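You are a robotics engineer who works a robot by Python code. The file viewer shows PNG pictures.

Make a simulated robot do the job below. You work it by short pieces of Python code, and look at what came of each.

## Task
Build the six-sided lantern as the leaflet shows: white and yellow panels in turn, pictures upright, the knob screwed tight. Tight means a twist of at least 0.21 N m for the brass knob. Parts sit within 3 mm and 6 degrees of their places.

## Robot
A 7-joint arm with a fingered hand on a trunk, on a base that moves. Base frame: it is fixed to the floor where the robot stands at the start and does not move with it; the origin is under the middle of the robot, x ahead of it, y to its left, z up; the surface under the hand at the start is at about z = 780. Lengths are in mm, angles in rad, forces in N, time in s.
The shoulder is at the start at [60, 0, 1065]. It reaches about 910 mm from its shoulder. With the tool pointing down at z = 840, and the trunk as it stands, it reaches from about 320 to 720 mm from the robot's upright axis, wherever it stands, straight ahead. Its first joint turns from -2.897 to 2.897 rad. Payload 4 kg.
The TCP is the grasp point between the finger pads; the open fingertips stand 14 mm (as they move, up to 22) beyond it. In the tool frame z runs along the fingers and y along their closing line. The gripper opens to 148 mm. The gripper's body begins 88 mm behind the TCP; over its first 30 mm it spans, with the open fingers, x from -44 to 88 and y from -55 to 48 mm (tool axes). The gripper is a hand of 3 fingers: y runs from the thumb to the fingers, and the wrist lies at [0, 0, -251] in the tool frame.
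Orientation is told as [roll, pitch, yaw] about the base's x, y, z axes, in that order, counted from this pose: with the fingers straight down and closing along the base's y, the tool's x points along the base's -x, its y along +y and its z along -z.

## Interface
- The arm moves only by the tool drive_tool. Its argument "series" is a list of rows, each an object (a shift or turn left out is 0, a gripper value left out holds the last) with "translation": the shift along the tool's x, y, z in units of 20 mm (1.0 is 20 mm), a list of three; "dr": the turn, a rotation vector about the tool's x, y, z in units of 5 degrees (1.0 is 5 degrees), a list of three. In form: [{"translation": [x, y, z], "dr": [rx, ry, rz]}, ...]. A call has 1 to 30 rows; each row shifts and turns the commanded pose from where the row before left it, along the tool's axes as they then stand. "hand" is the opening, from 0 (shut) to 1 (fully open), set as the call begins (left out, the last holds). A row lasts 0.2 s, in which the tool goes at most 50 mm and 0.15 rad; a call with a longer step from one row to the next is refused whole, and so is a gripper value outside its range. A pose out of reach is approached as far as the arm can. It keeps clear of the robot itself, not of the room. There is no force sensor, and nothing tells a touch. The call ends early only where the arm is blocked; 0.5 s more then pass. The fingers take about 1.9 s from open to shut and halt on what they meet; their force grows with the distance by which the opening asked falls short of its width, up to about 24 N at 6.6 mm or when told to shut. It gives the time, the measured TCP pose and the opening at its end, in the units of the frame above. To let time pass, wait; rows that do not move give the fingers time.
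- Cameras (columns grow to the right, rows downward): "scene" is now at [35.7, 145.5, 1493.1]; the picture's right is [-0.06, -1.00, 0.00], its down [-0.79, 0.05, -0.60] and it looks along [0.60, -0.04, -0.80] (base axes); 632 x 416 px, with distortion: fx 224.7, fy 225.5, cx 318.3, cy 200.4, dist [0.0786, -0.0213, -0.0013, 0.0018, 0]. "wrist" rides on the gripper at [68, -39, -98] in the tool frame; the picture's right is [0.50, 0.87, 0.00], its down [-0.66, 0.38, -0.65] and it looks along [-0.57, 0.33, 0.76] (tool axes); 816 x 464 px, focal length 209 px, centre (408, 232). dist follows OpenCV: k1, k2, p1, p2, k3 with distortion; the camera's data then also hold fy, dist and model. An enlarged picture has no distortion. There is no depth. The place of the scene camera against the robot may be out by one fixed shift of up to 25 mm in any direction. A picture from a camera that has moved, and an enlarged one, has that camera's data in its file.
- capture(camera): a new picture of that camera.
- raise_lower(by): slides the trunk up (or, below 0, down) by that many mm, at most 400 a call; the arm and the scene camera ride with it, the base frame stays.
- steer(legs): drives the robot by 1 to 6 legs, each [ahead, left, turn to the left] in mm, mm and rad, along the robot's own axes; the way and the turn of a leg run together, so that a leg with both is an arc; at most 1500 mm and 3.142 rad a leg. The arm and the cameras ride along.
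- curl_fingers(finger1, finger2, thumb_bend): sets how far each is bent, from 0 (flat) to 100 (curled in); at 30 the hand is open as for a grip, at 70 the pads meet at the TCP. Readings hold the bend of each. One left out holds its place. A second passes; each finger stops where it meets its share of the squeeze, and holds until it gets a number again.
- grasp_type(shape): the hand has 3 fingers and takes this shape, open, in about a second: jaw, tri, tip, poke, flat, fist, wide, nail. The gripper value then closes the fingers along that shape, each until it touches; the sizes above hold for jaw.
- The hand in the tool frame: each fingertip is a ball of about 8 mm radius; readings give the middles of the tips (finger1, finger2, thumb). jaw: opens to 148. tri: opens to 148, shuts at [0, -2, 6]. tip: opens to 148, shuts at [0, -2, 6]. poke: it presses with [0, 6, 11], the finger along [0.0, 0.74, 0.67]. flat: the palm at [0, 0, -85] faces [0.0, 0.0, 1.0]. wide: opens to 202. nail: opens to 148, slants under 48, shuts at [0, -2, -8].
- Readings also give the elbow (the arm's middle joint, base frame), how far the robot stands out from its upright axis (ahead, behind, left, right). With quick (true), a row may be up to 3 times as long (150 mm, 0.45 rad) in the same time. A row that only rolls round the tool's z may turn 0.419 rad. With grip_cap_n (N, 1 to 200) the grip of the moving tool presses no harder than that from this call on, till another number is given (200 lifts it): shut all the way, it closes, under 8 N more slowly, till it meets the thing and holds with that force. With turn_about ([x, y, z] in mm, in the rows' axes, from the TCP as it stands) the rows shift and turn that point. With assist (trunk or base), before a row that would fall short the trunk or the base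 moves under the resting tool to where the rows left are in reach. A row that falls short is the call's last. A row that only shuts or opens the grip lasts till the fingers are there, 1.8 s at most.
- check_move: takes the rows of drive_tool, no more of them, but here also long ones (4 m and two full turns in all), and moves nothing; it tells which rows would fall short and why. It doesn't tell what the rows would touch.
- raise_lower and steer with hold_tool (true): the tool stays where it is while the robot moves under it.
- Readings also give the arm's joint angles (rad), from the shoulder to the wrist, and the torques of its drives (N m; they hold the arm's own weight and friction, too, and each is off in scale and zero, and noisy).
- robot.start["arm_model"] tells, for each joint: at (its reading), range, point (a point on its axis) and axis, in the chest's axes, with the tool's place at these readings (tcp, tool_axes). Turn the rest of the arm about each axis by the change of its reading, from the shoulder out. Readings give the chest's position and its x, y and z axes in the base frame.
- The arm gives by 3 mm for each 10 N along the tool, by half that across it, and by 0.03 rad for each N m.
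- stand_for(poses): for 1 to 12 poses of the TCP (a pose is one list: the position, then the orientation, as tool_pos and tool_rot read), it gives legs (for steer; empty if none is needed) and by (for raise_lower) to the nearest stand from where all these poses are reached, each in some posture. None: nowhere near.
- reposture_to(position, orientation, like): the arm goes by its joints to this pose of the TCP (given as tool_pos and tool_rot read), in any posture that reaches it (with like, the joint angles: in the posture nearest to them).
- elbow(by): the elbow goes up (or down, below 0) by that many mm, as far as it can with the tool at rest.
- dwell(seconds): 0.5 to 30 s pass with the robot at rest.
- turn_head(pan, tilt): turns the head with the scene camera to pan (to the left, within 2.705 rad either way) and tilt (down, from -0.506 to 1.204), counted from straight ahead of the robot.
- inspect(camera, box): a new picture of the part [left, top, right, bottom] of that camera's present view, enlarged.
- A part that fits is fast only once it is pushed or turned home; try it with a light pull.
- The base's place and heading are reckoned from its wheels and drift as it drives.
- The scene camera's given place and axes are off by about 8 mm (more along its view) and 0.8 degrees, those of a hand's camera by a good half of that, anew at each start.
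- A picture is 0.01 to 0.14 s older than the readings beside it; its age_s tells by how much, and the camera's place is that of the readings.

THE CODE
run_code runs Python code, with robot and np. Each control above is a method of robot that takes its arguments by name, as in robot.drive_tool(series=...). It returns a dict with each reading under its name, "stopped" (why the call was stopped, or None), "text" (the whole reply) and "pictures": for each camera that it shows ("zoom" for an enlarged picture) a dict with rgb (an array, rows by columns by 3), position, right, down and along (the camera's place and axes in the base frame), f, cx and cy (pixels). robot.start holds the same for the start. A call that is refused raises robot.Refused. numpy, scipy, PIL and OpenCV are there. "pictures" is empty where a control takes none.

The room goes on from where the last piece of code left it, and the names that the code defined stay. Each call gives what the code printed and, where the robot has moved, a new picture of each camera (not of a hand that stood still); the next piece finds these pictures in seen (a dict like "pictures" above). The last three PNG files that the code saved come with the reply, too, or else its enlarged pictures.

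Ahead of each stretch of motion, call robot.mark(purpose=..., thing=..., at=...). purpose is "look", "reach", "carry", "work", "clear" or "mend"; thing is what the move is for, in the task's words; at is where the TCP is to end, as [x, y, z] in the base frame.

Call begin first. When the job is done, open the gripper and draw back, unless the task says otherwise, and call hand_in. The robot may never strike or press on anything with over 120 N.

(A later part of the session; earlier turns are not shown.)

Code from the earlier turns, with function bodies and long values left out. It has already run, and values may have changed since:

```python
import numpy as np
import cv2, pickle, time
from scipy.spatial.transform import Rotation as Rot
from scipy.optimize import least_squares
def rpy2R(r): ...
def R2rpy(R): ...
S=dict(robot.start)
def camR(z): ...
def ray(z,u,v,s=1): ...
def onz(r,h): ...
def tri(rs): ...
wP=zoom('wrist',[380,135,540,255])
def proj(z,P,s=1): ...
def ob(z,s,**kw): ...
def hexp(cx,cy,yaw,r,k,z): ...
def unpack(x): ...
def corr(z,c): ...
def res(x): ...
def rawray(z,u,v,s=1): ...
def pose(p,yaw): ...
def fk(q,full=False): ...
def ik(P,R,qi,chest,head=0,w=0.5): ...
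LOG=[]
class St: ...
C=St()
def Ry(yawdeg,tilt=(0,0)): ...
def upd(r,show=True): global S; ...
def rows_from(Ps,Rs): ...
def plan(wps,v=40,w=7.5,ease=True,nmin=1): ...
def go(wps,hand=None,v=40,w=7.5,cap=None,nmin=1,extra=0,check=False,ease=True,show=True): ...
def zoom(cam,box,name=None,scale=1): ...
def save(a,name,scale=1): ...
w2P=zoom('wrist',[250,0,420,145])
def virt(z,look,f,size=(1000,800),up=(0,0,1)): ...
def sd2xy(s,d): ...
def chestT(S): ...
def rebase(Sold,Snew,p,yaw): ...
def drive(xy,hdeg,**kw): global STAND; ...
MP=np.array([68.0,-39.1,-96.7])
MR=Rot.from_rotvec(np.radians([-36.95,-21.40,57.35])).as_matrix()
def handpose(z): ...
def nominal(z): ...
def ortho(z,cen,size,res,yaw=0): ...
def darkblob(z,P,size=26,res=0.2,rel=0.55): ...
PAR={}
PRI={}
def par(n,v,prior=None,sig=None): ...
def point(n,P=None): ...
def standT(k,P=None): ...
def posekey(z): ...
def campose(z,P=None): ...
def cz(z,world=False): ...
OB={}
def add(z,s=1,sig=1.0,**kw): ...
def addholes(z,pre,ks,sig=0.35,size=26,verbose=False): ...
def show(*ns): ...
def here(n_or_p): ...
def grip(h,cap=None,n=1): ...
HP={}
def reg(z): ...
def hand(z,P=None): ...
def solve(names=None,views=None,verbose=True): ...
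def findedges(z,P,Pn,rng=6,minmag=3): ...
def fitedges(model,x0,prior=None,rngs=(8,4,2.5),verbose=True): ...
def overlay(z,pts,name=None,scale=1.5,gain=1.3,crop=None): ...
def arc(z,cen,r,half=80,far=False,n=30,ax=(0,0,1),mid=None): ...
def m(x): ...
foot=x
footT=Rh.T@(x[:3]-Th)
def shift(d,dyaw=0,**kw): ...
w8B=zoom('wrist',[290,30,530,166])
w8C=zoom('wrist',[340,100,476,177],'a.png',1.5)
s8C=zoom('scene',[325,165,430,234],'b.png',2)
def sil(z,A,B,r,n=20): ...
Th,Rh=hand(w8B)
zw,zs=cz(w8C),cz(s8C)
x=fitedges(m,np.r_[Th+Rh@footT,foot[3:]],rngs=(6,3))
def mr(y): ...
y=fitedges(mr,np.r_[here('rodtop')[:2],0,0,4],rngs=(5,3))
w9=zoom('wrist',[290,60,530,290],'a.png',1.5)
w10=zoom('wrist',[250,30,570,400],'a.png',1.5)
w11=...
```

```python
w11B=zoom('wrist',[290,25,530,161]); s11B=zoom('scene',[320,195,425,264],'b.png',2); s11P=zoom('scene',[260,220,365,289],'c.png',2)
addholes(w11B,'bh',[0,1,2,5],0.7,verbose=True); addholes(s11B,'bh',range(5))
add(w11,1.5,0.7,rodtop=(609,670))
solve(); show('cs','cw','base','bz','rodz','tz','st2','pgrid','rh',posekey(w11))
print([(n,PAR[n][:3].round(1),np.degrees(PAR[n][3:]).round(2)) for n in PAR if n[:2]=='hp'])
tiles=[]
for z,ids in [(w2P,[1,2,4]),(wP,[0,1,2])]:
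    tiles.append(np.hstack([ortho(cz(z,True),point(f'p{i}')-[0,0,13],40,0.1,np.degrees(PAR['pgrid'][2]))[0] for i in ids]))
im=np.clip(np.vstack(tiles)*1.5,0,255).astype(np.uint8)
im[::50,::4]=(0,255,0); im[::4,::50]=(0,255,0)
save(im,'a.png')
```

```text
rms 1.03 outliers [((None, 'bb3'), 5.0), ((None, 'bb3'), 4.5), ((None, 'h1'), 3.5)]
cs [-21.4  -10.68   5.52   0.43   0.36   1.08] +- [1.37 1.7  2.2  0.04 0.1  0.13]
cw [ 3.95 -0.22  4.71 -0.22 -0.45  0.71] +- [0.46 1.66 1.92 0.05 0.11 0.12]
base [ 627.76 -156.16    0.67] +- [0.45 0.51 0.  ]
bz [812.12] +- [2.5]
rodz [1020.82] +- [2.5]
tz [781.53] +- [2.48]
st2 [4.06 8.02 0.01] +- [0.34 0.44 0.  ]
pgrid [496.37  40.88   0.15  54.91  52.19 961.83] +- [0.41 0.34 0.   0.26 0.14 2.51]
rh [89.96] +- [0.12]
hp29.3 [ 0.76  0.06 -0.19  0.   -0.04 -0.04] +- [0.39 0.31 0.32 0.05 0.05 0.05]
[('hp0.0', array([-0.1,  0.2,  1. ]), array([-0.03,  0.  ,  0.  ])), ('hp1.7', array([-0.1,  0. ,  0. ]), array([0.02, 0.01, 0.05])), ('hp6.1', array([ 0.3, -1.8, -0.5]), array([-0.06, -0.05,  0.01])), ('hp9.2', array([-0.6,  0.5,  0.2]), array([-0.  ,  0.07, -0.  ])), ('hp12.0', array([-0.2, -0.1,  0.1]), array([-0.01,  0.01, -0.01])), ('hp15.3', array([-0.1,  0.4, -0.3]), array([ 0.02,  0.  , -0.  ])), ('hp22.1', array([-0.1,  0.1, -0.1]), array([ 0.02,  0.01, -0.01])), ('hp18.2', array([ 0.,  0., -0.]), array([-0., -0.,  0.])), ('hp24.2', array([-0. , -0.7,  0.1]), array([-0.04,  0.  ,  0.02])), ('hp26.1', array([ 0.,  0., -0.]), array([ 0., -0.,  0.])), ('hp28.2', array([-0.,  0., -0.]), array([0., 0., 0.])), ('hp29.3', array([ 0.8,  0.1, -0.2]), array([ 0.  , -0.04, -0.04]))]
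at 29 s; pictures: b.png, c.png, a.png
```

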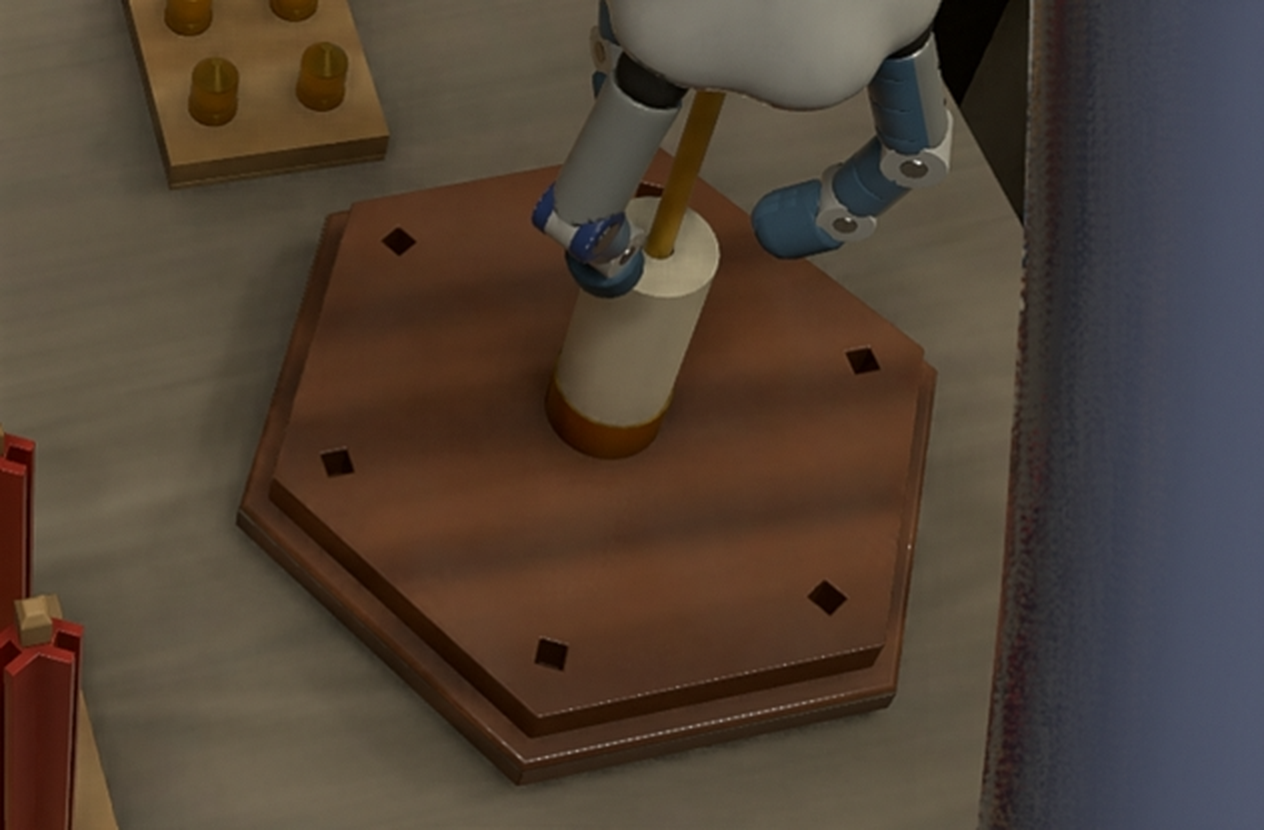

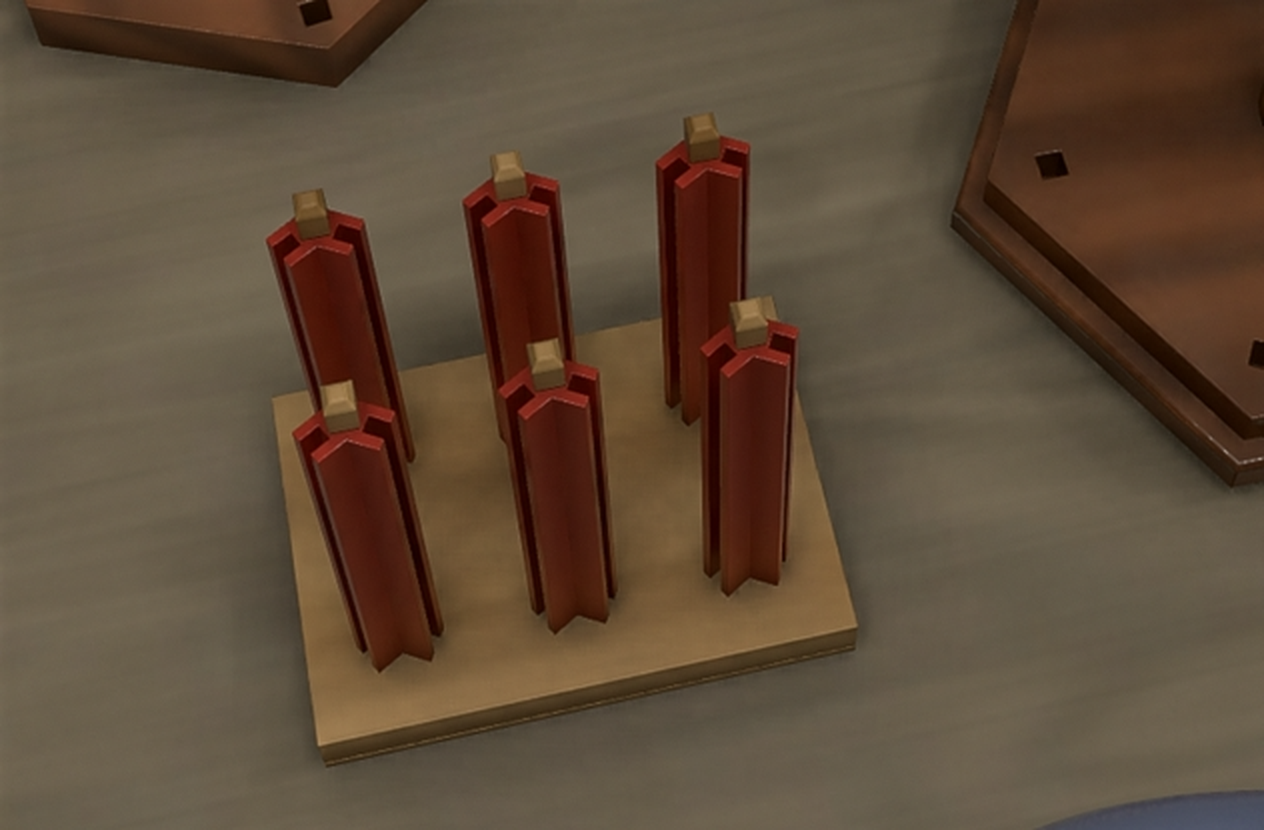

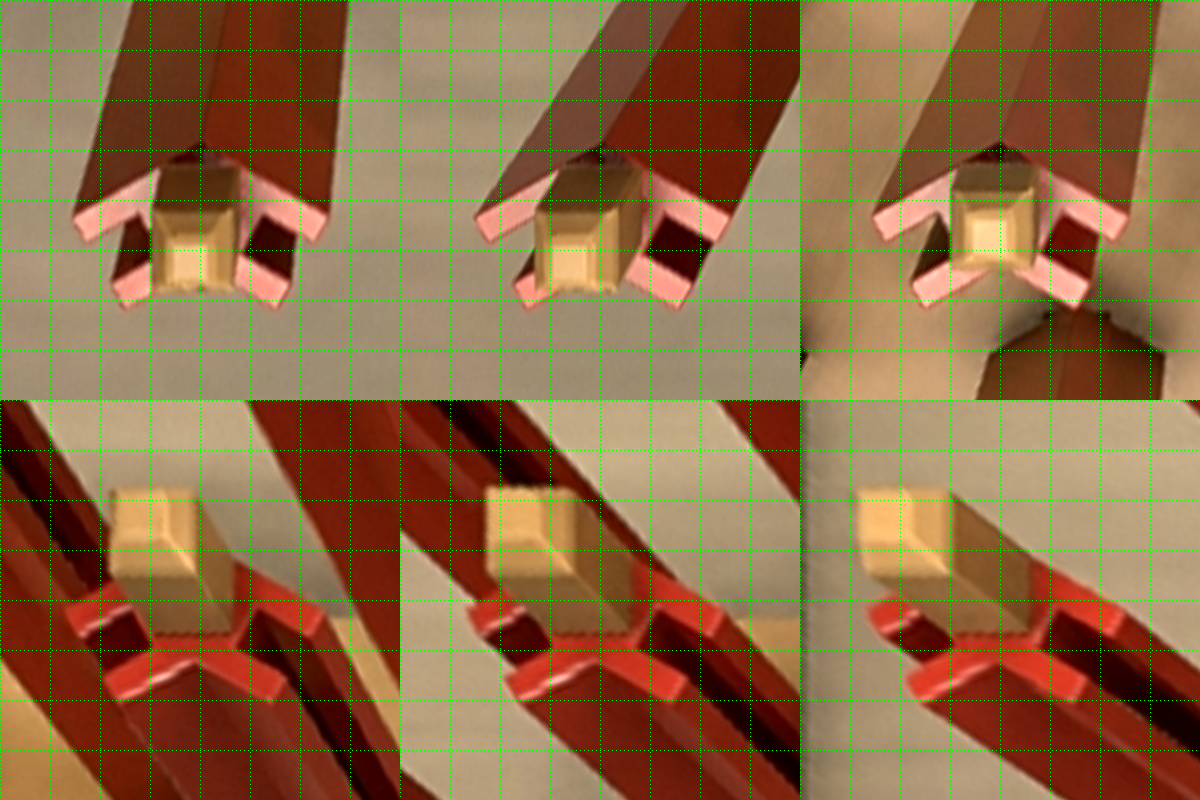

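```python
add(s11P,2,0.7,p0=(749,308),p1=(545,349),p2=(338,391),p3=(701,122),p4=(507,160),p5=(308,197))
solve(['st2','pgrid','cs','cw','base']); show('st2','pgrid')
def sync():
    """plan from the measured place (mean of tool and camera readings)"""
    w=robot.capture(camera='wrist')['pictures']['wrist']; w=dict(w); w['S']=S; w['cam']='wrist'
    C.p=handpose(w)[0]; return C.p
ALPHA=np.degrees(PAR['pgrid'][2]+PAR['st2'][2]); print(ALPHA,[here(f'p{i}') for i in range(6)], np.degrees(PAR['base'][2]+PAR['st2'][2]))
C.p=hand(w11)[0]
# the tool reads 0.24 deg more yaw and pitch than planned: take that over
C.yaw+=0.24; C.tilt=np.array([0.02,0.24]); C.R=Ry(C.yaw,C.tilt)
p=here('p0'); yw=ALPHA-90
wp=[(np.r_[C.p[:2],1045],C.yaw,(0,0)),(np.r_[C.p[:2]*0.7+p[:2]*0.3,1075],C.yaw*0.65+yw*0.35),(np.r_[p[:2],1010],yw),(np.r_[p[:2],938],yw)]
go(wp,check=True)
robot.mark(purpose='reach',thing='post',at=[float(p[0]),float(p[1]),936])
go(wp,hand=0.21,v=32)
w12=zoom('wrist',[290,70,530,290],'a.png',1.5); s12=zoom('scene',[260,220,365,289],'b.png',2); reg(w12)
```

```text
rms 1.07 outliers [((None, 'bb3'), 5.1), ((None, 'bb3'), 4.5), ((None, 'h1'), 3.5)]
st2 [4.14 8.   0.01] +- [0.08 0.08 0.  ]
pgrid [496.52  40.91   0.15  54.92  52.09 962.08] +- [0.19 0.15 0.   0.22 0.11 0.22]
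9.330063684859747 [array([500.21,  47.41, 962.08]), array([491.77,  98.82, 962.08]), array([483.32, 150.22, 962.08]), array([554.4 ,  56.32, 962.08]), array([545.96, 107.72, 962.08]), array([537.51, 159.13, 962.08])] 39.03737451559059
14 rows: every row is in reach
fingertips at the last pose, as now bent (base frame): [[511.0, 75.0, 931.0], [519.0, 25.0, 931.0], [471.0, 43.0, 931.0]]
t 32.9 stop None pos [499.3, 49.1, 935.9] err [-0.91  1.69 -2.1 ] rerr [ 0.08  0.24 -0.17] w 32.9 q [-0.386, 0.342, 0.049, 2.33, -0.031, 0.471, 0.323] chest [146.3, -96.1, 1154.7]
at 33 s; pictures: scene, wrist, a.png, b.png
```

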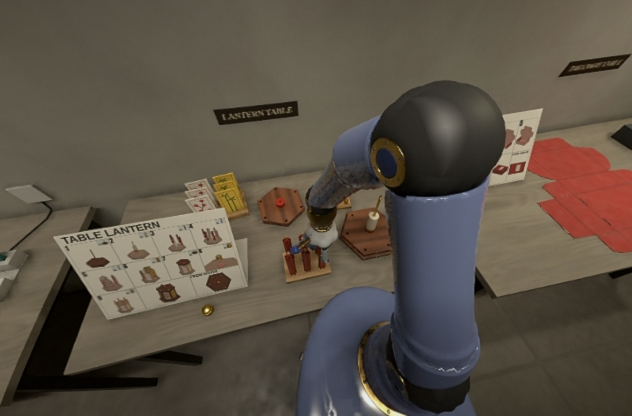

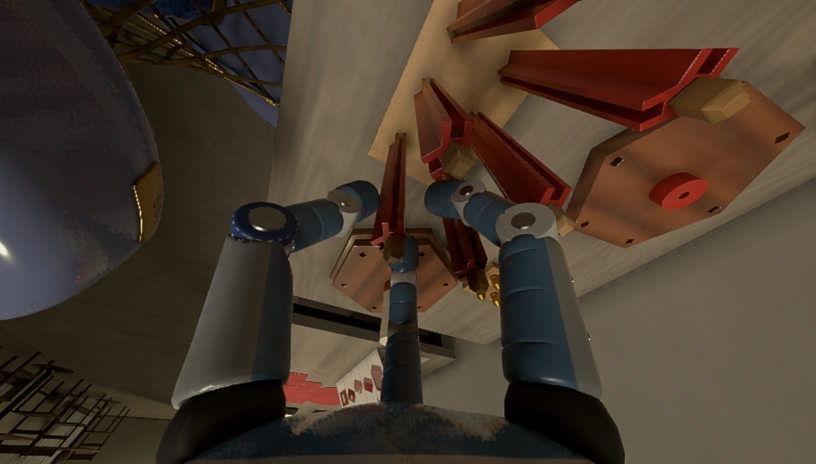

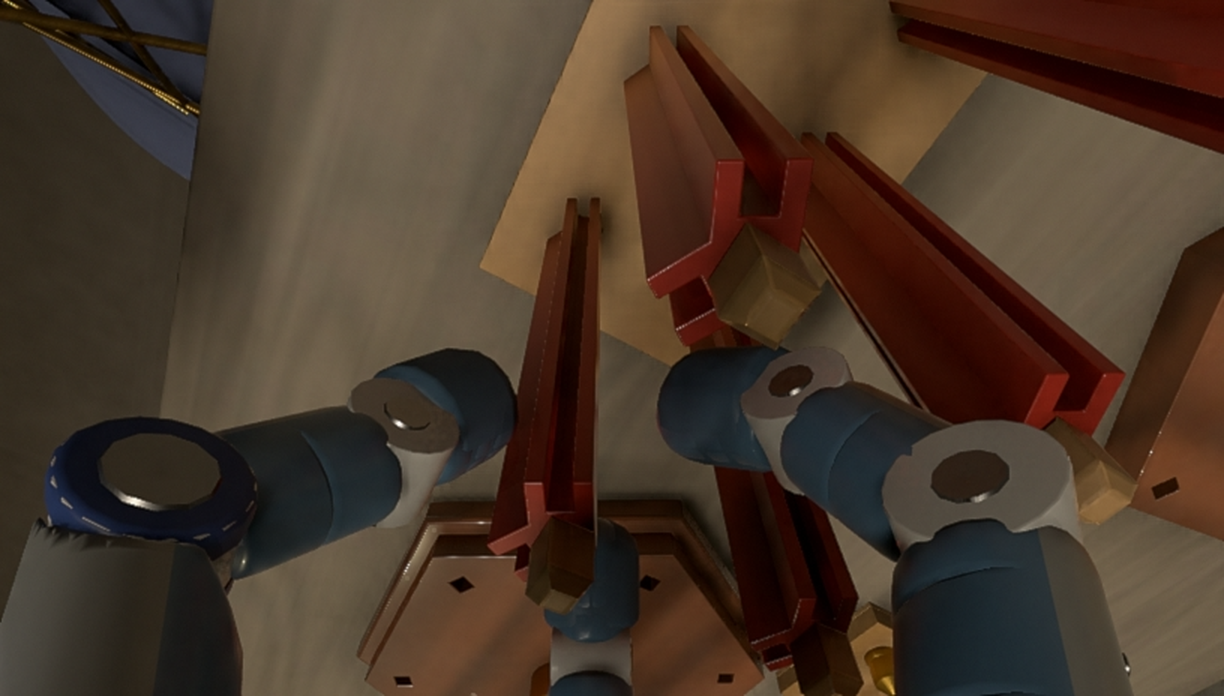

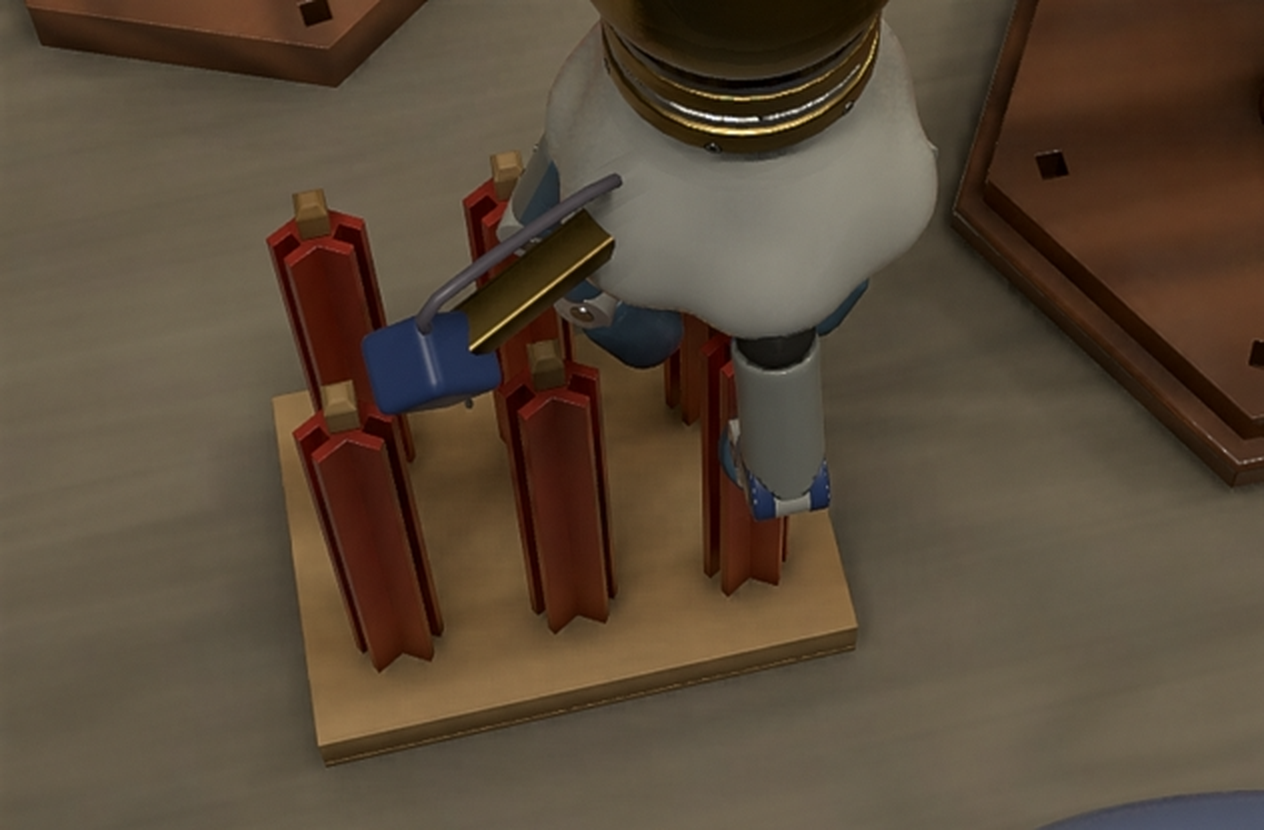

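```python
PD=dict(T=5.2,L=12.,g=2.3,B=6.,H=150.,ph=13.,pw=4.,pc=3.,pt=2.)
def section(D=PD):
    T,L,g,B=D['T'],D['L'],D['g'],D['B']; a=np.array([-.5,.866025]);n=np.array([.866025,.5])
    h=[L*a+T*n,L*a+g*n,B*a+g*n,B*a-g*n,L*a-g*n,L*a-T*n]
    return np.array([[T/.866025,0]]+h+[[-T/.866025,0]]+[q*[1,-1] for q in h[::-1]])
def inpoly(Q,poly):
    x,y=Q[...,0,None],Q[...,1,None]; a=poly;b=np.roll(poly,-1,0)
    c=((a[:,1]>y)!=(b[:,1]>y))&(x<(b[:,0]-a[:,0])*(y-a[:,1])/(b[:,1]-a[:,1]+1e-12)+a[:,0])
    return c.sum(-1)%2==1
def post_edges(D=PD):
    """edges in the post's frame: x outward, z up, origin at the body's top"""
    s=section(D);E=[];H=D['H']
    for i in range(len(s)):
        a,b=s[i],s[(i+1)%len(s)]; k=4 if i in(0,6,7,13) else 2
        for z in(0,-H): E+=[(np.r_[a+(b-a)*t,z],np.r_[b-a,0]) for t in np.linspace(.25,.75,k)]
        if i in(1,2,5,6,8,9,12,13): E+=[(np.r_[a,z],np.array([0,0,1.])) for z in -np.r_[3,8,np.linspace(14,H-4,9)]]
    sq=np.array([[1,1],[-1,1],[-1,-1],[1,-1.]])
    for i in range(4):
        a,b=sq[i],sq[(i+1)%4]
        for w,z in((D['pw'],0),(D['pw'],D['ph']-D['pc']),(D['pt'],D['ph'])): E+=[(np.r_[w*(a+(b-a)*t),z],np.r_[b-a,0]) for t in(.3,.7)]
        E+=[(np.r_[D['pw']*a,z],np.array([0,0,1.])) for z in(3,7)]
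    P=np.array([e[0] for e in E]);t=np.array([e[1] for e in E]); return P,t/np.linalg.norm(t,axis=1)[:,None]
def post_vis(P,c,D=PD):
    d=c-P; d/=np.linalg.norm(d[:,:2],axis=1)[:,None]
    Q=P[:,None]+d[:,None]*np.arange(0.35,30,0.3)[None,:,None]
    body=inpoly(Q[...,:2],section(D))&(Q[...,2]<0)&(Q[...,2]>-D['H'])
    w=np.interp(Q[...,2],[D['ph']-D['pc'],D['ph']],[D['pw'],D['pt']])
    peg=(np.abs(Q[...,:2]).max(-1)<w-0.02)&(Q[...,2]>=0)&(Q[...,2]<D['ph'])
    return ~(body|peg).any(1)
def postR(x): return Rot.from_rotvec([x[3],x[4],0]).as_matrix()@Rot.from_euler('z',x[5]).as_matrix()
def redmask(z,dil=5):
    if 'red' not in z:
        im=cv2.GaussianBlur(z['rgb'],(0,0),1).astype(float); z['red']=((im[...,0]>1.55*im[...,1]+2)|((im[...,0]>1.55*im[...,2]+3)&(im[...,0]>1.15*im[...,1]))).astype(np.uint8)
    return cv2.dilate(z['red'],np.ones((2*dil+1,2*dil+1),np.uint8))
def post_model(views,x0,D=PD,zr=(-1e3,1e3)):
    P,t=post_edges(D); R=postR(x0); sel=[]
    for z in views:
        v=post_vis(P,R.T@(z['position']-x0[:3]),D)&(P[:,2]>=zr[0])&(P[:,2]<=zr[1]); q=proj(z,P@R.T+x0[:3]).astype(int); H,W=z['rgb'].shape[:2]
        v&=(q[:,0]>0)&(q[:,0]<W)&(q[:,1]>0)&(q[:,1]<H); v&=redmask(z)[np.clip(q[:,1],0,H-1),np.clip(q[:,0],0,W-1)]>0
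        sel.append(v)
    def m(x,D2=None):
        R=postR(x); P2,t2=(P,t) if D2 is None else post_edges(D2)
        return [(z,P2[v]@R.T+x[:3],(P2[v]+.2*t2[v])@R.T+x[:3]) for z,v in zip(views,sel)]
    return m
zw=cz(w12); Th,Rh=hand(w12)
# start values from clicked corners (lip corners at top and bottom)
def pnp(z,x0,pairs,s=1.5,D=PD,sig=(5,5,3,.01,.01,.03)):
    sec=section(D); x0=np.array(x0,float)
    def f(x): 
        P=np.array([np.r_[sec[i],-D['H']*b] for i,b,_ in pairs])@postR(x).T+x[:3]
        return np.r_[((proj(z,P,s)-[p[2] for p in pairs])/1.5).ravel(),(x-x0)/sig]
    r=least_squares(f,x0); print('pnp',np.abs(r.fun).max().round(1)); return r.x
X={}
for i,pairs in [(0,[(6,0,(526,484)),(1,0,(591,484)),(8,0,(489,546)),(6,1,(567,198)),(1,1,(600,198))]),(1,[(6,0,(719,160)),(1,0,(812,159)),(8,0,(647,281)),(6,1,(650,26)),(1,1,(688,26))])]:
    x0=np.r_[here(f'p{i}')-[0,0,13],0,0,np.radians(ALPHA)]
    X[i]=pnp(zw,x0,pairs); print(X[i][:3]-x0[:3],np.degrees(X[i][3:]-x0[3:]))
ks=list(PD)
m0=post_model([zw],X[0]); m1=post_model([zw],X[1])
def mm(y):
    D=dict(zip(ks,y[12:])); return m0(y[:6],D)+m1(y[6:12],D)
y0=np.r_[X[0],X[1],[PD[k] for k in ks]]
y=fitedges(mm,y0,prior=lambda y:np.r_[(y[12:]-y0[12:])/[1,1,1,1,.01,2,1,1,1],(y[2]-y[8])*3,(y[[3,4,9,10]])/0.01],rngs=(5,3,2))
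print(dict(zip(ks,y[12:].round(2))))
for j in(0,1): print(y[6*j:6*j+3]-here(f'p{j}')+[0,0,13],np.degrees(y[6*j+3:6*j+6]))
print('post in tool',Rh.T@(y[:3]-Th),Th)
overlay(zw,[a[1] for a in mm(y)],'a.png',2,1.6,crop=(500,0,1200,900))
```

```text
pnp 0.5
[-2.65 -2.65 -1.49] [0.24 0.23 0.09]
pnp 0.6
[-3.18 -1.89 -1.07] [-0.01  0.09  0.04]
edge fit: n 252 median 0.22 p85 0.68
{'T': np.float64(5.37), 'L': np.float64(11.68), 'g': np.float64(2.28), 'B': np.float64(5.89), 'H': np.float64(150.0), 'ph': np.float64(13.76), 'pw': np.float64(3.92), 'pc': np.float64(2.71), 'pt': np.float64(2.53)}
[-3.94 -0.81  0.74] [-0.13 -0.08  9.89]
[-3.88 -1.62  0.73] [-0.01 -0.    9.33]
post in tool [ -1.53  -3.74 -13.28] [499.65  48.72 936.53]
at 33 s; pictures: a.png
```

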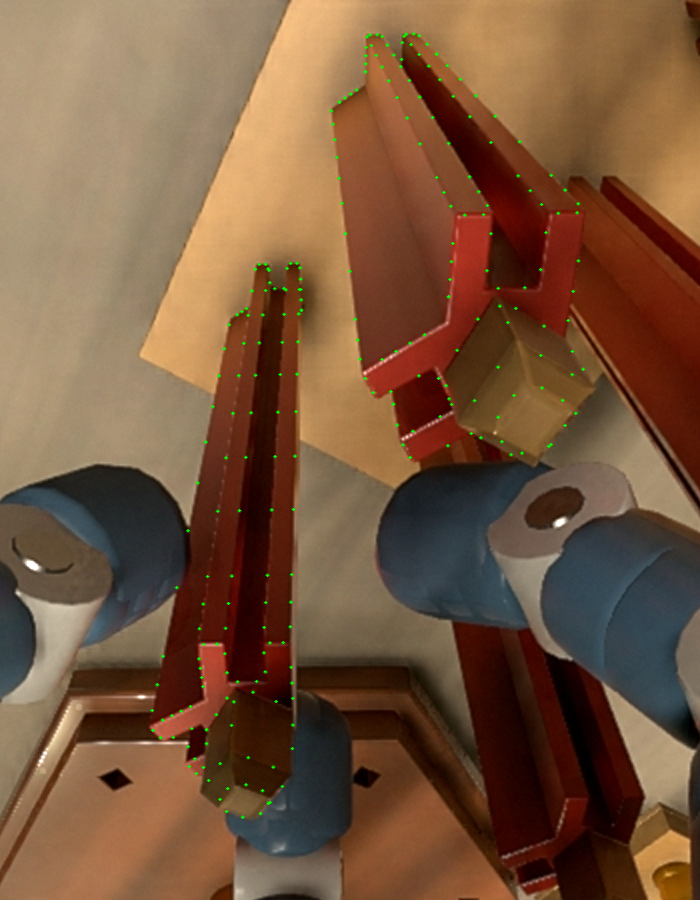

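```python
PD.update(dict(zip(ks,y[12:]))); X0=y[:6].copy()
w12B=zoom('wrist',[325,215,461,292]); w12L=zoom('wrist',[560,70,810,260])
for z,pre in((w12B,'bh'),(w12L,'lh')):
    print([None if b is None else (b[0]-point(f'{pre}{k}')).round(1) for k in range(6) for b in [darkblob(cz(z,True),point(f'{pre}{k}'),30)]])
def fkw(S):
    c,A=chestT(S); p,R=fk(np.array(S['joint angles'])); return c+A@p,A@R
for L in LOG: print(L['S']['time_s'],np.array(L['S']['tool_pos'])-fkw(L['S'])[0],np.degrees(Rot.from_matrix(rpy2R(L['S']['tool_rot'])@fkw(L['S'])[1].T).as_rotvec()))
zs=cz(s12); tp=np.array(S['fingertips'])@Rh.T+Th
overlay(zs,[tp,Th+Rh@MP,here('p1'),here('p2'),here('p4'),here('p5')],'a.png',2)
print(Rh.T@(zw['position']-Th))
```

```text
[array([-3.5, -1.1,  0. ]), array([-3.4, -1.3,  0. ]), array([-3.2, -1.4,  0. ]), array([-3.3, -1.2,  0. ]), None, None]
[array([-5.6, -2.1,  0. ]), array([-5.1, -2.4,  0. ]), array([-2. , 10.6,  0. ]), array([-4.3, -1.6,  0. ]), array([-4.6, -1.3,  0. ]), array([-5.2, -1.5,  0. ])]
1.7 [ 1.18 -0.59  0.97] [ 0.03 -0.13 -0.07]
6.1 [1.26 1.3  1.55] [ 0.02 -0.1   0.11]
9.2 [-1.45  0.78  0.07] [ 0.07 -0.02 -0.06]
12.0 [-0.93 -1.19 -0.67] [ 0.12 -0.08 -0.15]
12.7 [-1.64 -1.75 -0.45] [ 0.08 -0.05 -0.11]
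15.3 [-1.5  -1.66 -0.36] [ 0.08 -0.06 -0.11]
18.2 [-1.98 -1.49  0.38] [ 0.06 -0.09 -0.04]
22.1 [1.19 1.13 0.19] [0.07 0.04 0.02]
24.2 [ 1.65  1.17 -0.84] [0.03 0.03 0.02]
26.1 [ 1.5  -0.15 -1.41] [ 0.07  0.15 -0.06]
28.2 [ 1.9   0.03 -1.46] [ 0.11 -0.01 -0.06]
29.3 [ 0.21  0.21 -0.31] [ 0.11  0.   -0.06]
32.9 [ 0.35  0.48 -1.39] [-0.03  0.15 -0.02]
[ 67.42 -34.21 -92.99]
at 33 s; pictures: a.png
```

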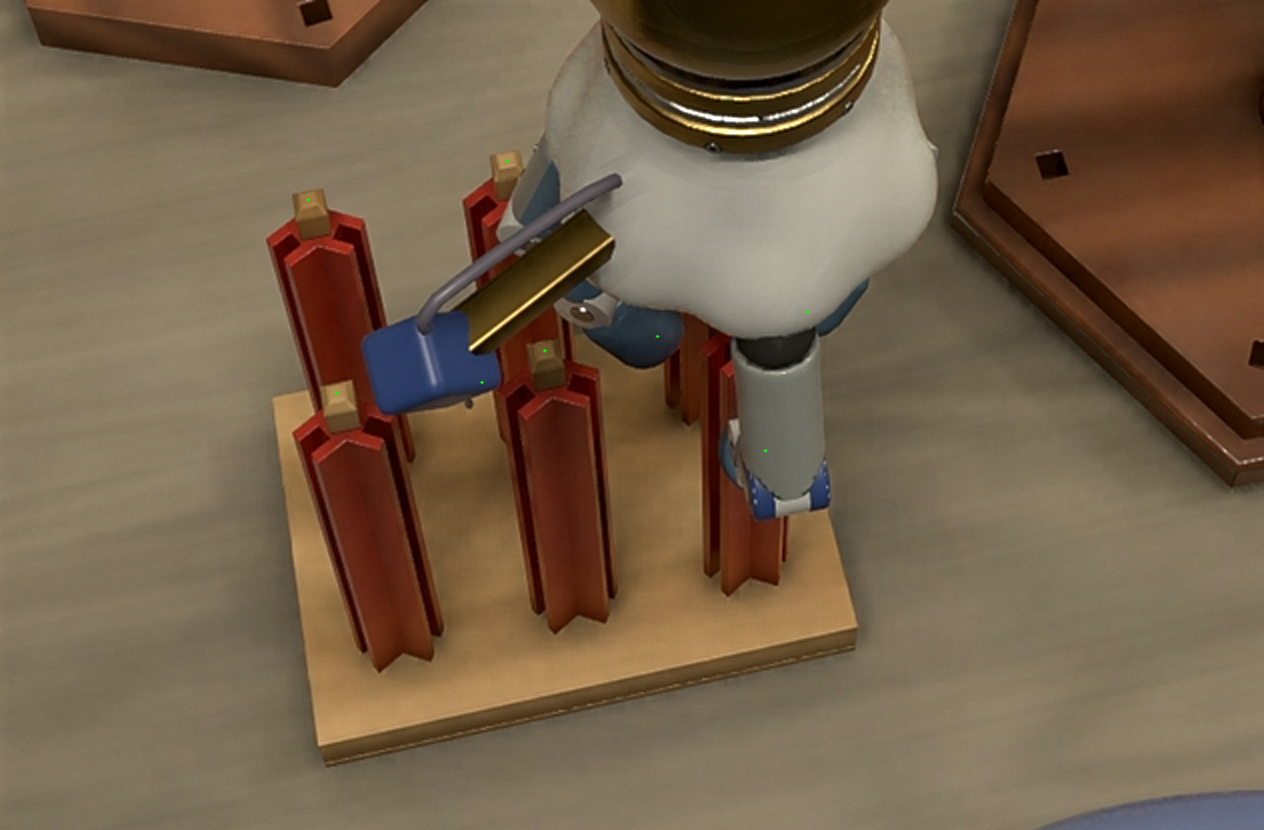

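```python
_point0=point
def point(n,P=None):
    P=P or PAR
    if n[0]=='q' and n not in P:   # bottom of a post's body in the holder
        return _point0('p'+n[1],P)-[0,0,P['plen'][0]]
    return _point0(n,P)
par('plen',163.8,None,3)
for j in (0,1):
    xx=y[6*j:6*j+6]; R=postR(xx)
    add(w12,1,0.4,**{f'p{j}':proj(zw,xx[:3]+R@[0,0,PD['ph']])[0],f'q{j}':proj(zw,xx[:3]+R@[0,0,-150])[0]})
addholes(w12B,'bh',range(4),0.7,size=30); addholes(w12L,'lh',[0,1,3,4,5],0.5,size=30)
par('T_candle',[0,0,-4],[0,1.1,-4],[0.7,0.7,10])
import copy
PAR_bak=copy.deepcopy(PAR)
solve(); show('cs','cw','base','bz','rodz','tz','st2','pgrid','plen','rh','T_candle')
print([(n,PAR[n][:3].round(1),np.degrees(PAR[n][3:]).round(2)) for n in PAR if n[:2]=='hp'])
print(MP+MR@PAR['cw'][:3])
```

```text
rms 1.09 outliers [((None, 'bb3'), 5.6), ((None, 'bb3'), 5.0), ((None, 'h1'), 3.3), ((15, 'candle'), 3.3)]
cs [-18.18  -9.8    4.62   0.43   0.14   0.8 ] +- [1.12 1.64 2.16 0.03 0.09 0.11]
cw [ 3.62 -0.01  4.67 -0.21 -0.24  0.46] +- [0.43 1.64 1.9  0.04 0.1  0.11]
base [ 628.22 -155.56    0.68] +- [0.44 0.48 0.  ]
bz [812.34] +- [2.48]
rodz [1021.02] +- [2.48]
tz [781.38] +- [2.46]
st2 [3.55 7.07 0.01] +- [0.32 0.37 0.  ]
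pgrid [495.73  40.48   0.16  54.98  52.12 962.66] +- [0.35 0.29 0.   0.21 0.12 2.48]
plen [164.96] +- [0.74]
rh [89.96] +- [0.1]
T_candle [-0.11  1.82 -5.02] +- [0.29 0.34 2.5 ]
[('hp0.0', array([-0. , -0.1,  1.2]), array([-0.05,  0.04, -0.01])), ('hp1.7', array([-0.2, -0.2,  0.1]), array([-0.01,  0.02,  0.03])), ('hp6.1', array([-0. , -1.8, -0.4]), array([-0.02, -0.01,  0.03])), ('hp9.2', array([-0.6,  0.4,  0.2]), array([-0.  ,  0.07, -0.01])), ('hp12.0', array([-0.5,  0.1, -0.1]), array([ 0.01,  0.02, -0.01])), ('hp15.3', array([-0.4,  0.7, -0.5]), array([ 0.03,  0.01, -0.01])), ('hp22.1', array([-0.1, -0. , -0.1]), array([ 0.  ,  0.02, -0.01])), ('hp18.2', array([0., 0., 0.]), array([0., 0., 0.])), ('hp24.2', array([-0. , -0.8,  0.1]), array([-0.06,  0.01,  0.03])), ('hp26.1', array([-0., -0.,  0.]), array([ 0.,  0., -0.])), ('hp28.2', array([ 0., -0., -0.]), array([-0.,  0., -0.])), ('hp29.3', array([ 0.7, -0.1, -0.2]), array([-0.01, -0.04, -0.03])), ('hp32.9', array([1.5, 0.5, 0.1]), array([ 0.01, -0.11, -0.01]))]
[ 67.16 -34.45 -93.16]
at 33 s; pictures: none, as the robot has not moved
```

```python
HPS=[1.0,1.0,1.0,.0013,.0013,.0013]
for n in PAR:
    if n[:2]=='hp': PRI[n]=(np.zeros(6),np.array(HPS))
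def reg(z):
    HP[posekey(z)]=handpose(z); par(posekey(z),np.zeros(6),None,HPS)
for z,d in OB.values():
    for n in [n for n in d if n[:2] in('bb','lb','bc','lc','h0','h1')]: d.pop(n)
names=[n for n in PAR if n not in('rc','rb','rl','tz','h0','h1')]
PRI['bz']=(np.array([812.]),np.array([2.5]))
solve(names); show('cs','cw','base','bz','rodz','st2','pgrid','plen','rh','T_candle')
print([(n,PAR[n][:3].round(1),np.degrees(PAR[n][3:]).round(2)) for n in PAR if n[:2]=='hp'])
print(MP+MR@PAR['cw'][:3])
zw=cz(w12);Th,Rh=hand(w12)
def fitpost(views,x0,sig=(5,5,3,.02,.02,.1),rngs=(5,3,2),zr=(-1e3,1e3)):
    x0=np.array(x0,float); x=x0
    for rr in(rngs[:1],rngs[1:]):
        m=post_model(views,x,zr=zr); x=fitedges(m,x,prior=lambda y:(y-x0)/sig,rngs=rr,verbose=rr!=rngs[:1])
    return x,m
x,m_=fitpost([zw],np.r_[here('p0')-[0,0,PD['ph']],0,0,np.radians(ALPHA)])
print(x[:3],np.degrees(x[3:]),'in tool',Rh.T@(x[:3]-Th))
```

```text
rms 0.74 outliers []
cs [-17.28 -10.58   4.12   0.39   0.09   0.76] +- [1.67 1.53 2.07 0.03 0.12 0.16]
cw [ 3.06  0.56  4.37 -0.17 -0.19  0.44] +- [0.61 1.46 1.71 0.05 0.14 0.15]
base [ 628.3  -155.66    0.68] +- [0.69 0.72 0.  ]
bz [812.79] +- [2.15]
rodz [1021.57] +- [2.16]
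st2 [3.5  6.92 0.01] +- [0.41 0.53 0.  ]
pgrid [495.76  40.31   0.16  54.92  52.08 963.27] +- [0.56 0.48 0.   0.21 0.13 2.16]
plen [165.25] +- [0.77]
rh [89.97] +- [0.13]
T_candle [-0.14  1.34 -5.97] +- [0.43 0.47 2.2 ]
[('hp0.0', array([-0. ,  0. ,  1.6]), array([-0.06,  0.07, -0.02])), ('hp1.7', array([-0.3, -0.3,  0.1]), array([-0.  ,  0.01,  0.04])), ('hp6.1', array([ 0.1, -2.2, -0.8]), array([-0.01, -0.03, -0.  ])), ('hp9.2', array([-1.6,  0.9,  0.6]), array([-0.02,  0.05,  0.  ])), ('hp12.0', array([-1.1,  0.6, -0.4]), array([ 0.01,  0.01, -0.01])), ('hp15.3', array([-1. ,  1.2, -0.9]), array([ 0.02,  0.01, -0.01])), ('hp22.1', array([ 0. , -0.5, -0.2]), array([ 0.  ,  0.01, -0.  ])), ('hp18.2', array([-0., -0.,  0.]), array([-0., -0.,  0.])), ('hp24.2', array([ 0.2, -1.4,  0.1]), array([-0.03, -0.01,  0.04])), ('hp26.1', array([ 0., -0.,  0.]), array([-0.,  0., -0.])), ('hp28.2', array([-0., -0.,  0.]), array([ 0., -0.,  0.])), ('hp29.3', array([ 1.3, -0.4, -0.2]), array([-0.02, -0.01, -0.04])), ('hp32.9', array([1.8, 0.6, 0.1]), array([-0.03, -0.07, -0.  ]))]
[ 66.68 -34.81 -93.75]
edge fit: n 123 median 0.22 p85 0.65
[498.1   46.66 950.7 ] [-0.11 -0.12 10.24] in tool [ -2.02  -3.9  -13.95]
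at 33 s; pictures: none, as the robot has not moved
```

```python
C.p=Th.copy()
go([(np.r_[x[:2],Th[2]],C.yaw+0.3)],v=3)
grip(0,20)
w13=zoom('wrist',[290,70,530,290],'a.png',1.5); reg(w13)
zw=cz(w13);Th,Rh=hand(w13)
x2,m_=fitpost([zw],np.r_[Th[:2],x[2:]],rngs=(8,4,2)); print(x2[:3],np.degrees(x2[3:]),'in tool',Rh.T@(x2[:3]-Th))
overlay(zw,[a[1] for a in m_(x2)],'b.png',2,1.6,crop=(500,100,1100,900))
```

```text
t 33.6 stop None pos [495.6, 45.0, 936.5] err [-2.5  -1.66 -0.23] rerr [0.08 0.19 0.1 ] w 32.9 q [-0.377, 0.332, 0.052, 2.347, -0.031, 0.466, 0.309] chest [146.2, -96.1, 1154.7]
t 35.3 stop None pos [495.6, 45.0, 936.3] err [-2.5  -1.66 -0.43] rerr [ 0.02  0.24 -0.07] w 13.2 q [-0.377, 0.332, 0.052, 2.346, -0.031, 0.468, 0.311] chest [146.3, -96.1, 1154.7]
[[7.8, 6.5, 4.0], [-7.0, 7.0, 4.5], [-0.4, -12.2, 5.0]] [70.0, 70.0, 66.0]
edge fit: n 119 median 0.22 p85 0.83
[495.79  44.71 950.7 ] [ 0.37 -0.56 11.5 ] in tool [  0.03  -1.16 -14.25]
at 35 s; pictures: scene, wrist, a.png, b.png
```

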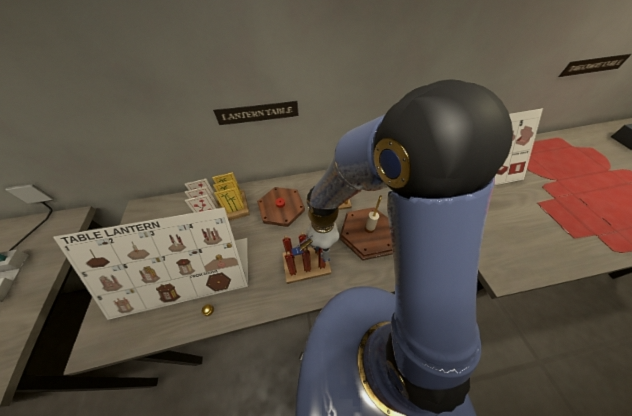

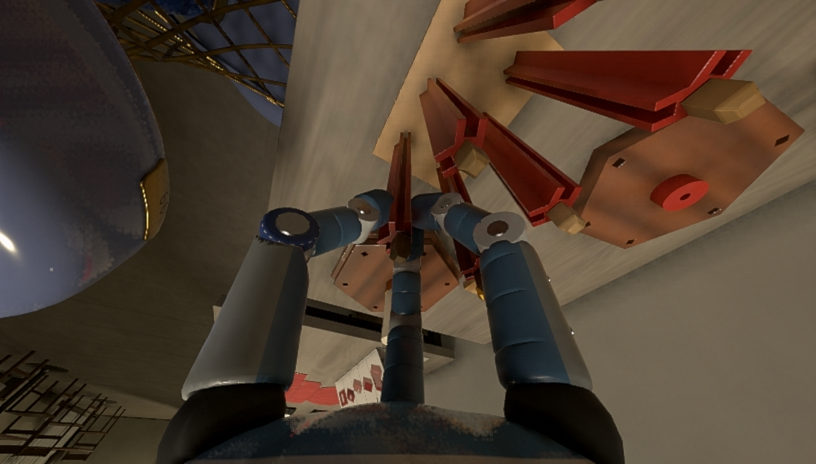

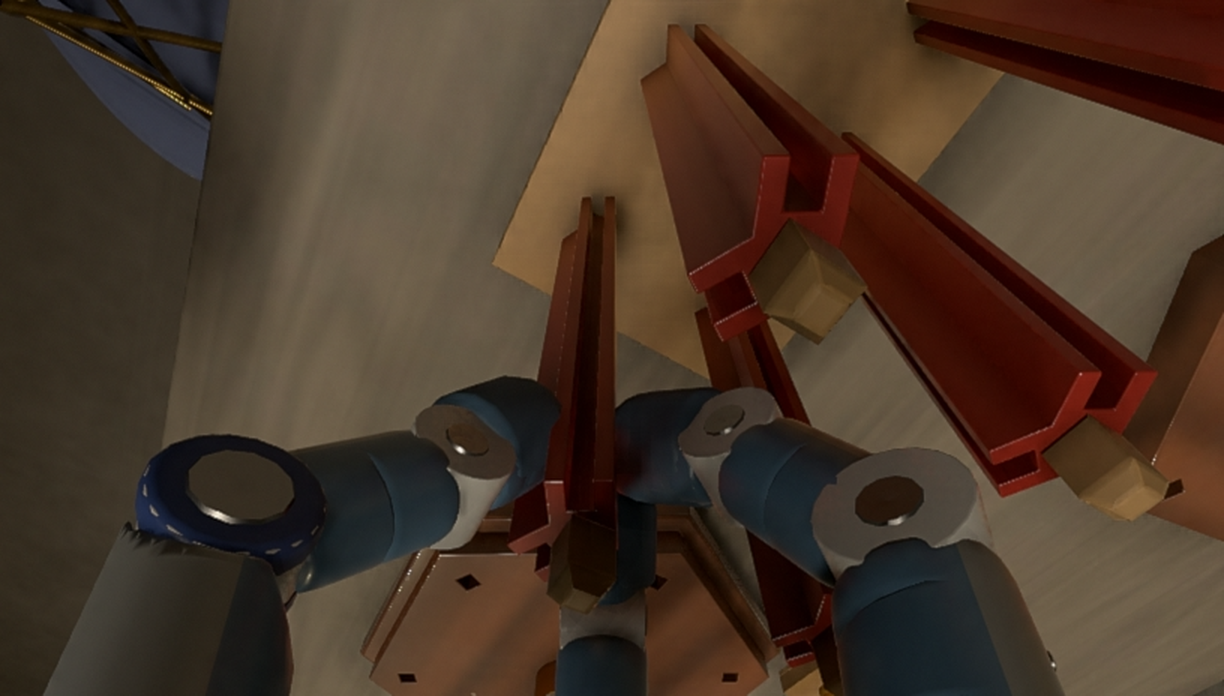

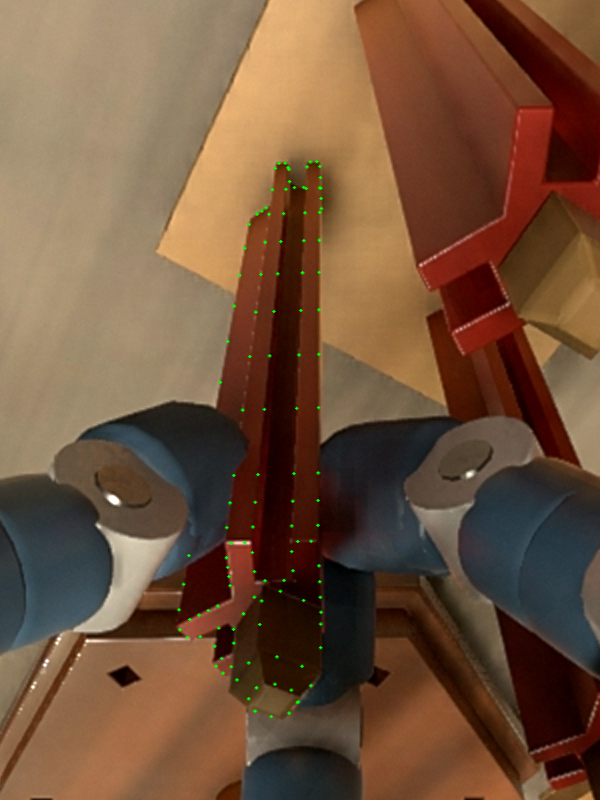

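```python
BETA=np.degrees(PAR['base'][2]+PAR['st2'][2])
def wrap(a): return (a+180)%360-180
def post_target(k,xT,RT,yaw_near,ztip):
    """hand pose that puts the held post (top xT, axes RT in the tool) upright over hole k, peg tip at ztip over the base"""
    h=here(f'bh{k}'); Rp=Rot.from_euler('z',np.radians(BETA+60*k)).as_matrix(); R=Rp@RT.T
    top=h+[0,0,ztip+14+150]; return (top-R@xT,)+R2yt(R,yaw_near)
def R2yt(R,yaw_near):
    zt=-R[:,2]; ax=np.cross([0,0,1],zt); tl=ax/max(np.linalg.norm(ax),1e-12)*np.arcsin(np.linalg.norm(ax))
    yw=np.degrees(R2rpy(Rot.from_rotvec(-tl).as_matrix()@R)[2]); return yaw_near+wrap(yw-yaw_near),np.degrees(tl[:2])
C.p=Th+[1.2,0.4,0]
xT=Rh.T@(x2[:3]-Th); RT=Rh.T@postR(x2)
P_,yw,tl=post_target(5,xT,RT,-111,11); print(P_,yw,tl)
robot.mark(purpose='carry',thing='post',at=[float(P_[0]),float(P_[1]),948])
go([(C.p+[0,0,24],C.yaw)],v=8,show=False)
wp=[(C.p+[5,-5,40],C.yaw),([590,-30,1065],C.yaw-10),([680,-105,1065],yw+5,tl),(P_+[0,0,45],yw,tl),(P_,yw,tl)]
go(wp,v=32)
w14=zoom('wrist',[290,70,530,290],'a.png',1.5); w14B=zoom('wrist',[230,20,590,224],'b.png',1.5); reg(w14); s14=zoom('scene',[320,180,425,249],'c.png',2)
print(S['fingertips'])
```

```text
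[ 718.72 -180.76  973.52] -112.50040099695909 [0.19 0.82]
t 40.0 stop None pos [718.2, -179.5, 974.6] err [-0.52  1.26  1.08] rerr [0.06 0.07 0.14] w 13.6 q [0.08, 0.698, -0.162, 1.527, 0.131, 0.944, 0.131] chest [146.3, -96.1, 1154.7]
[[9.2, 3.2, 3.9], [-8.1, 4.9, 4.1], [-0.2, -15.1, 6.3]]
at 40 s; pictures: scene, wrist, a.png, b.png, c.png
```

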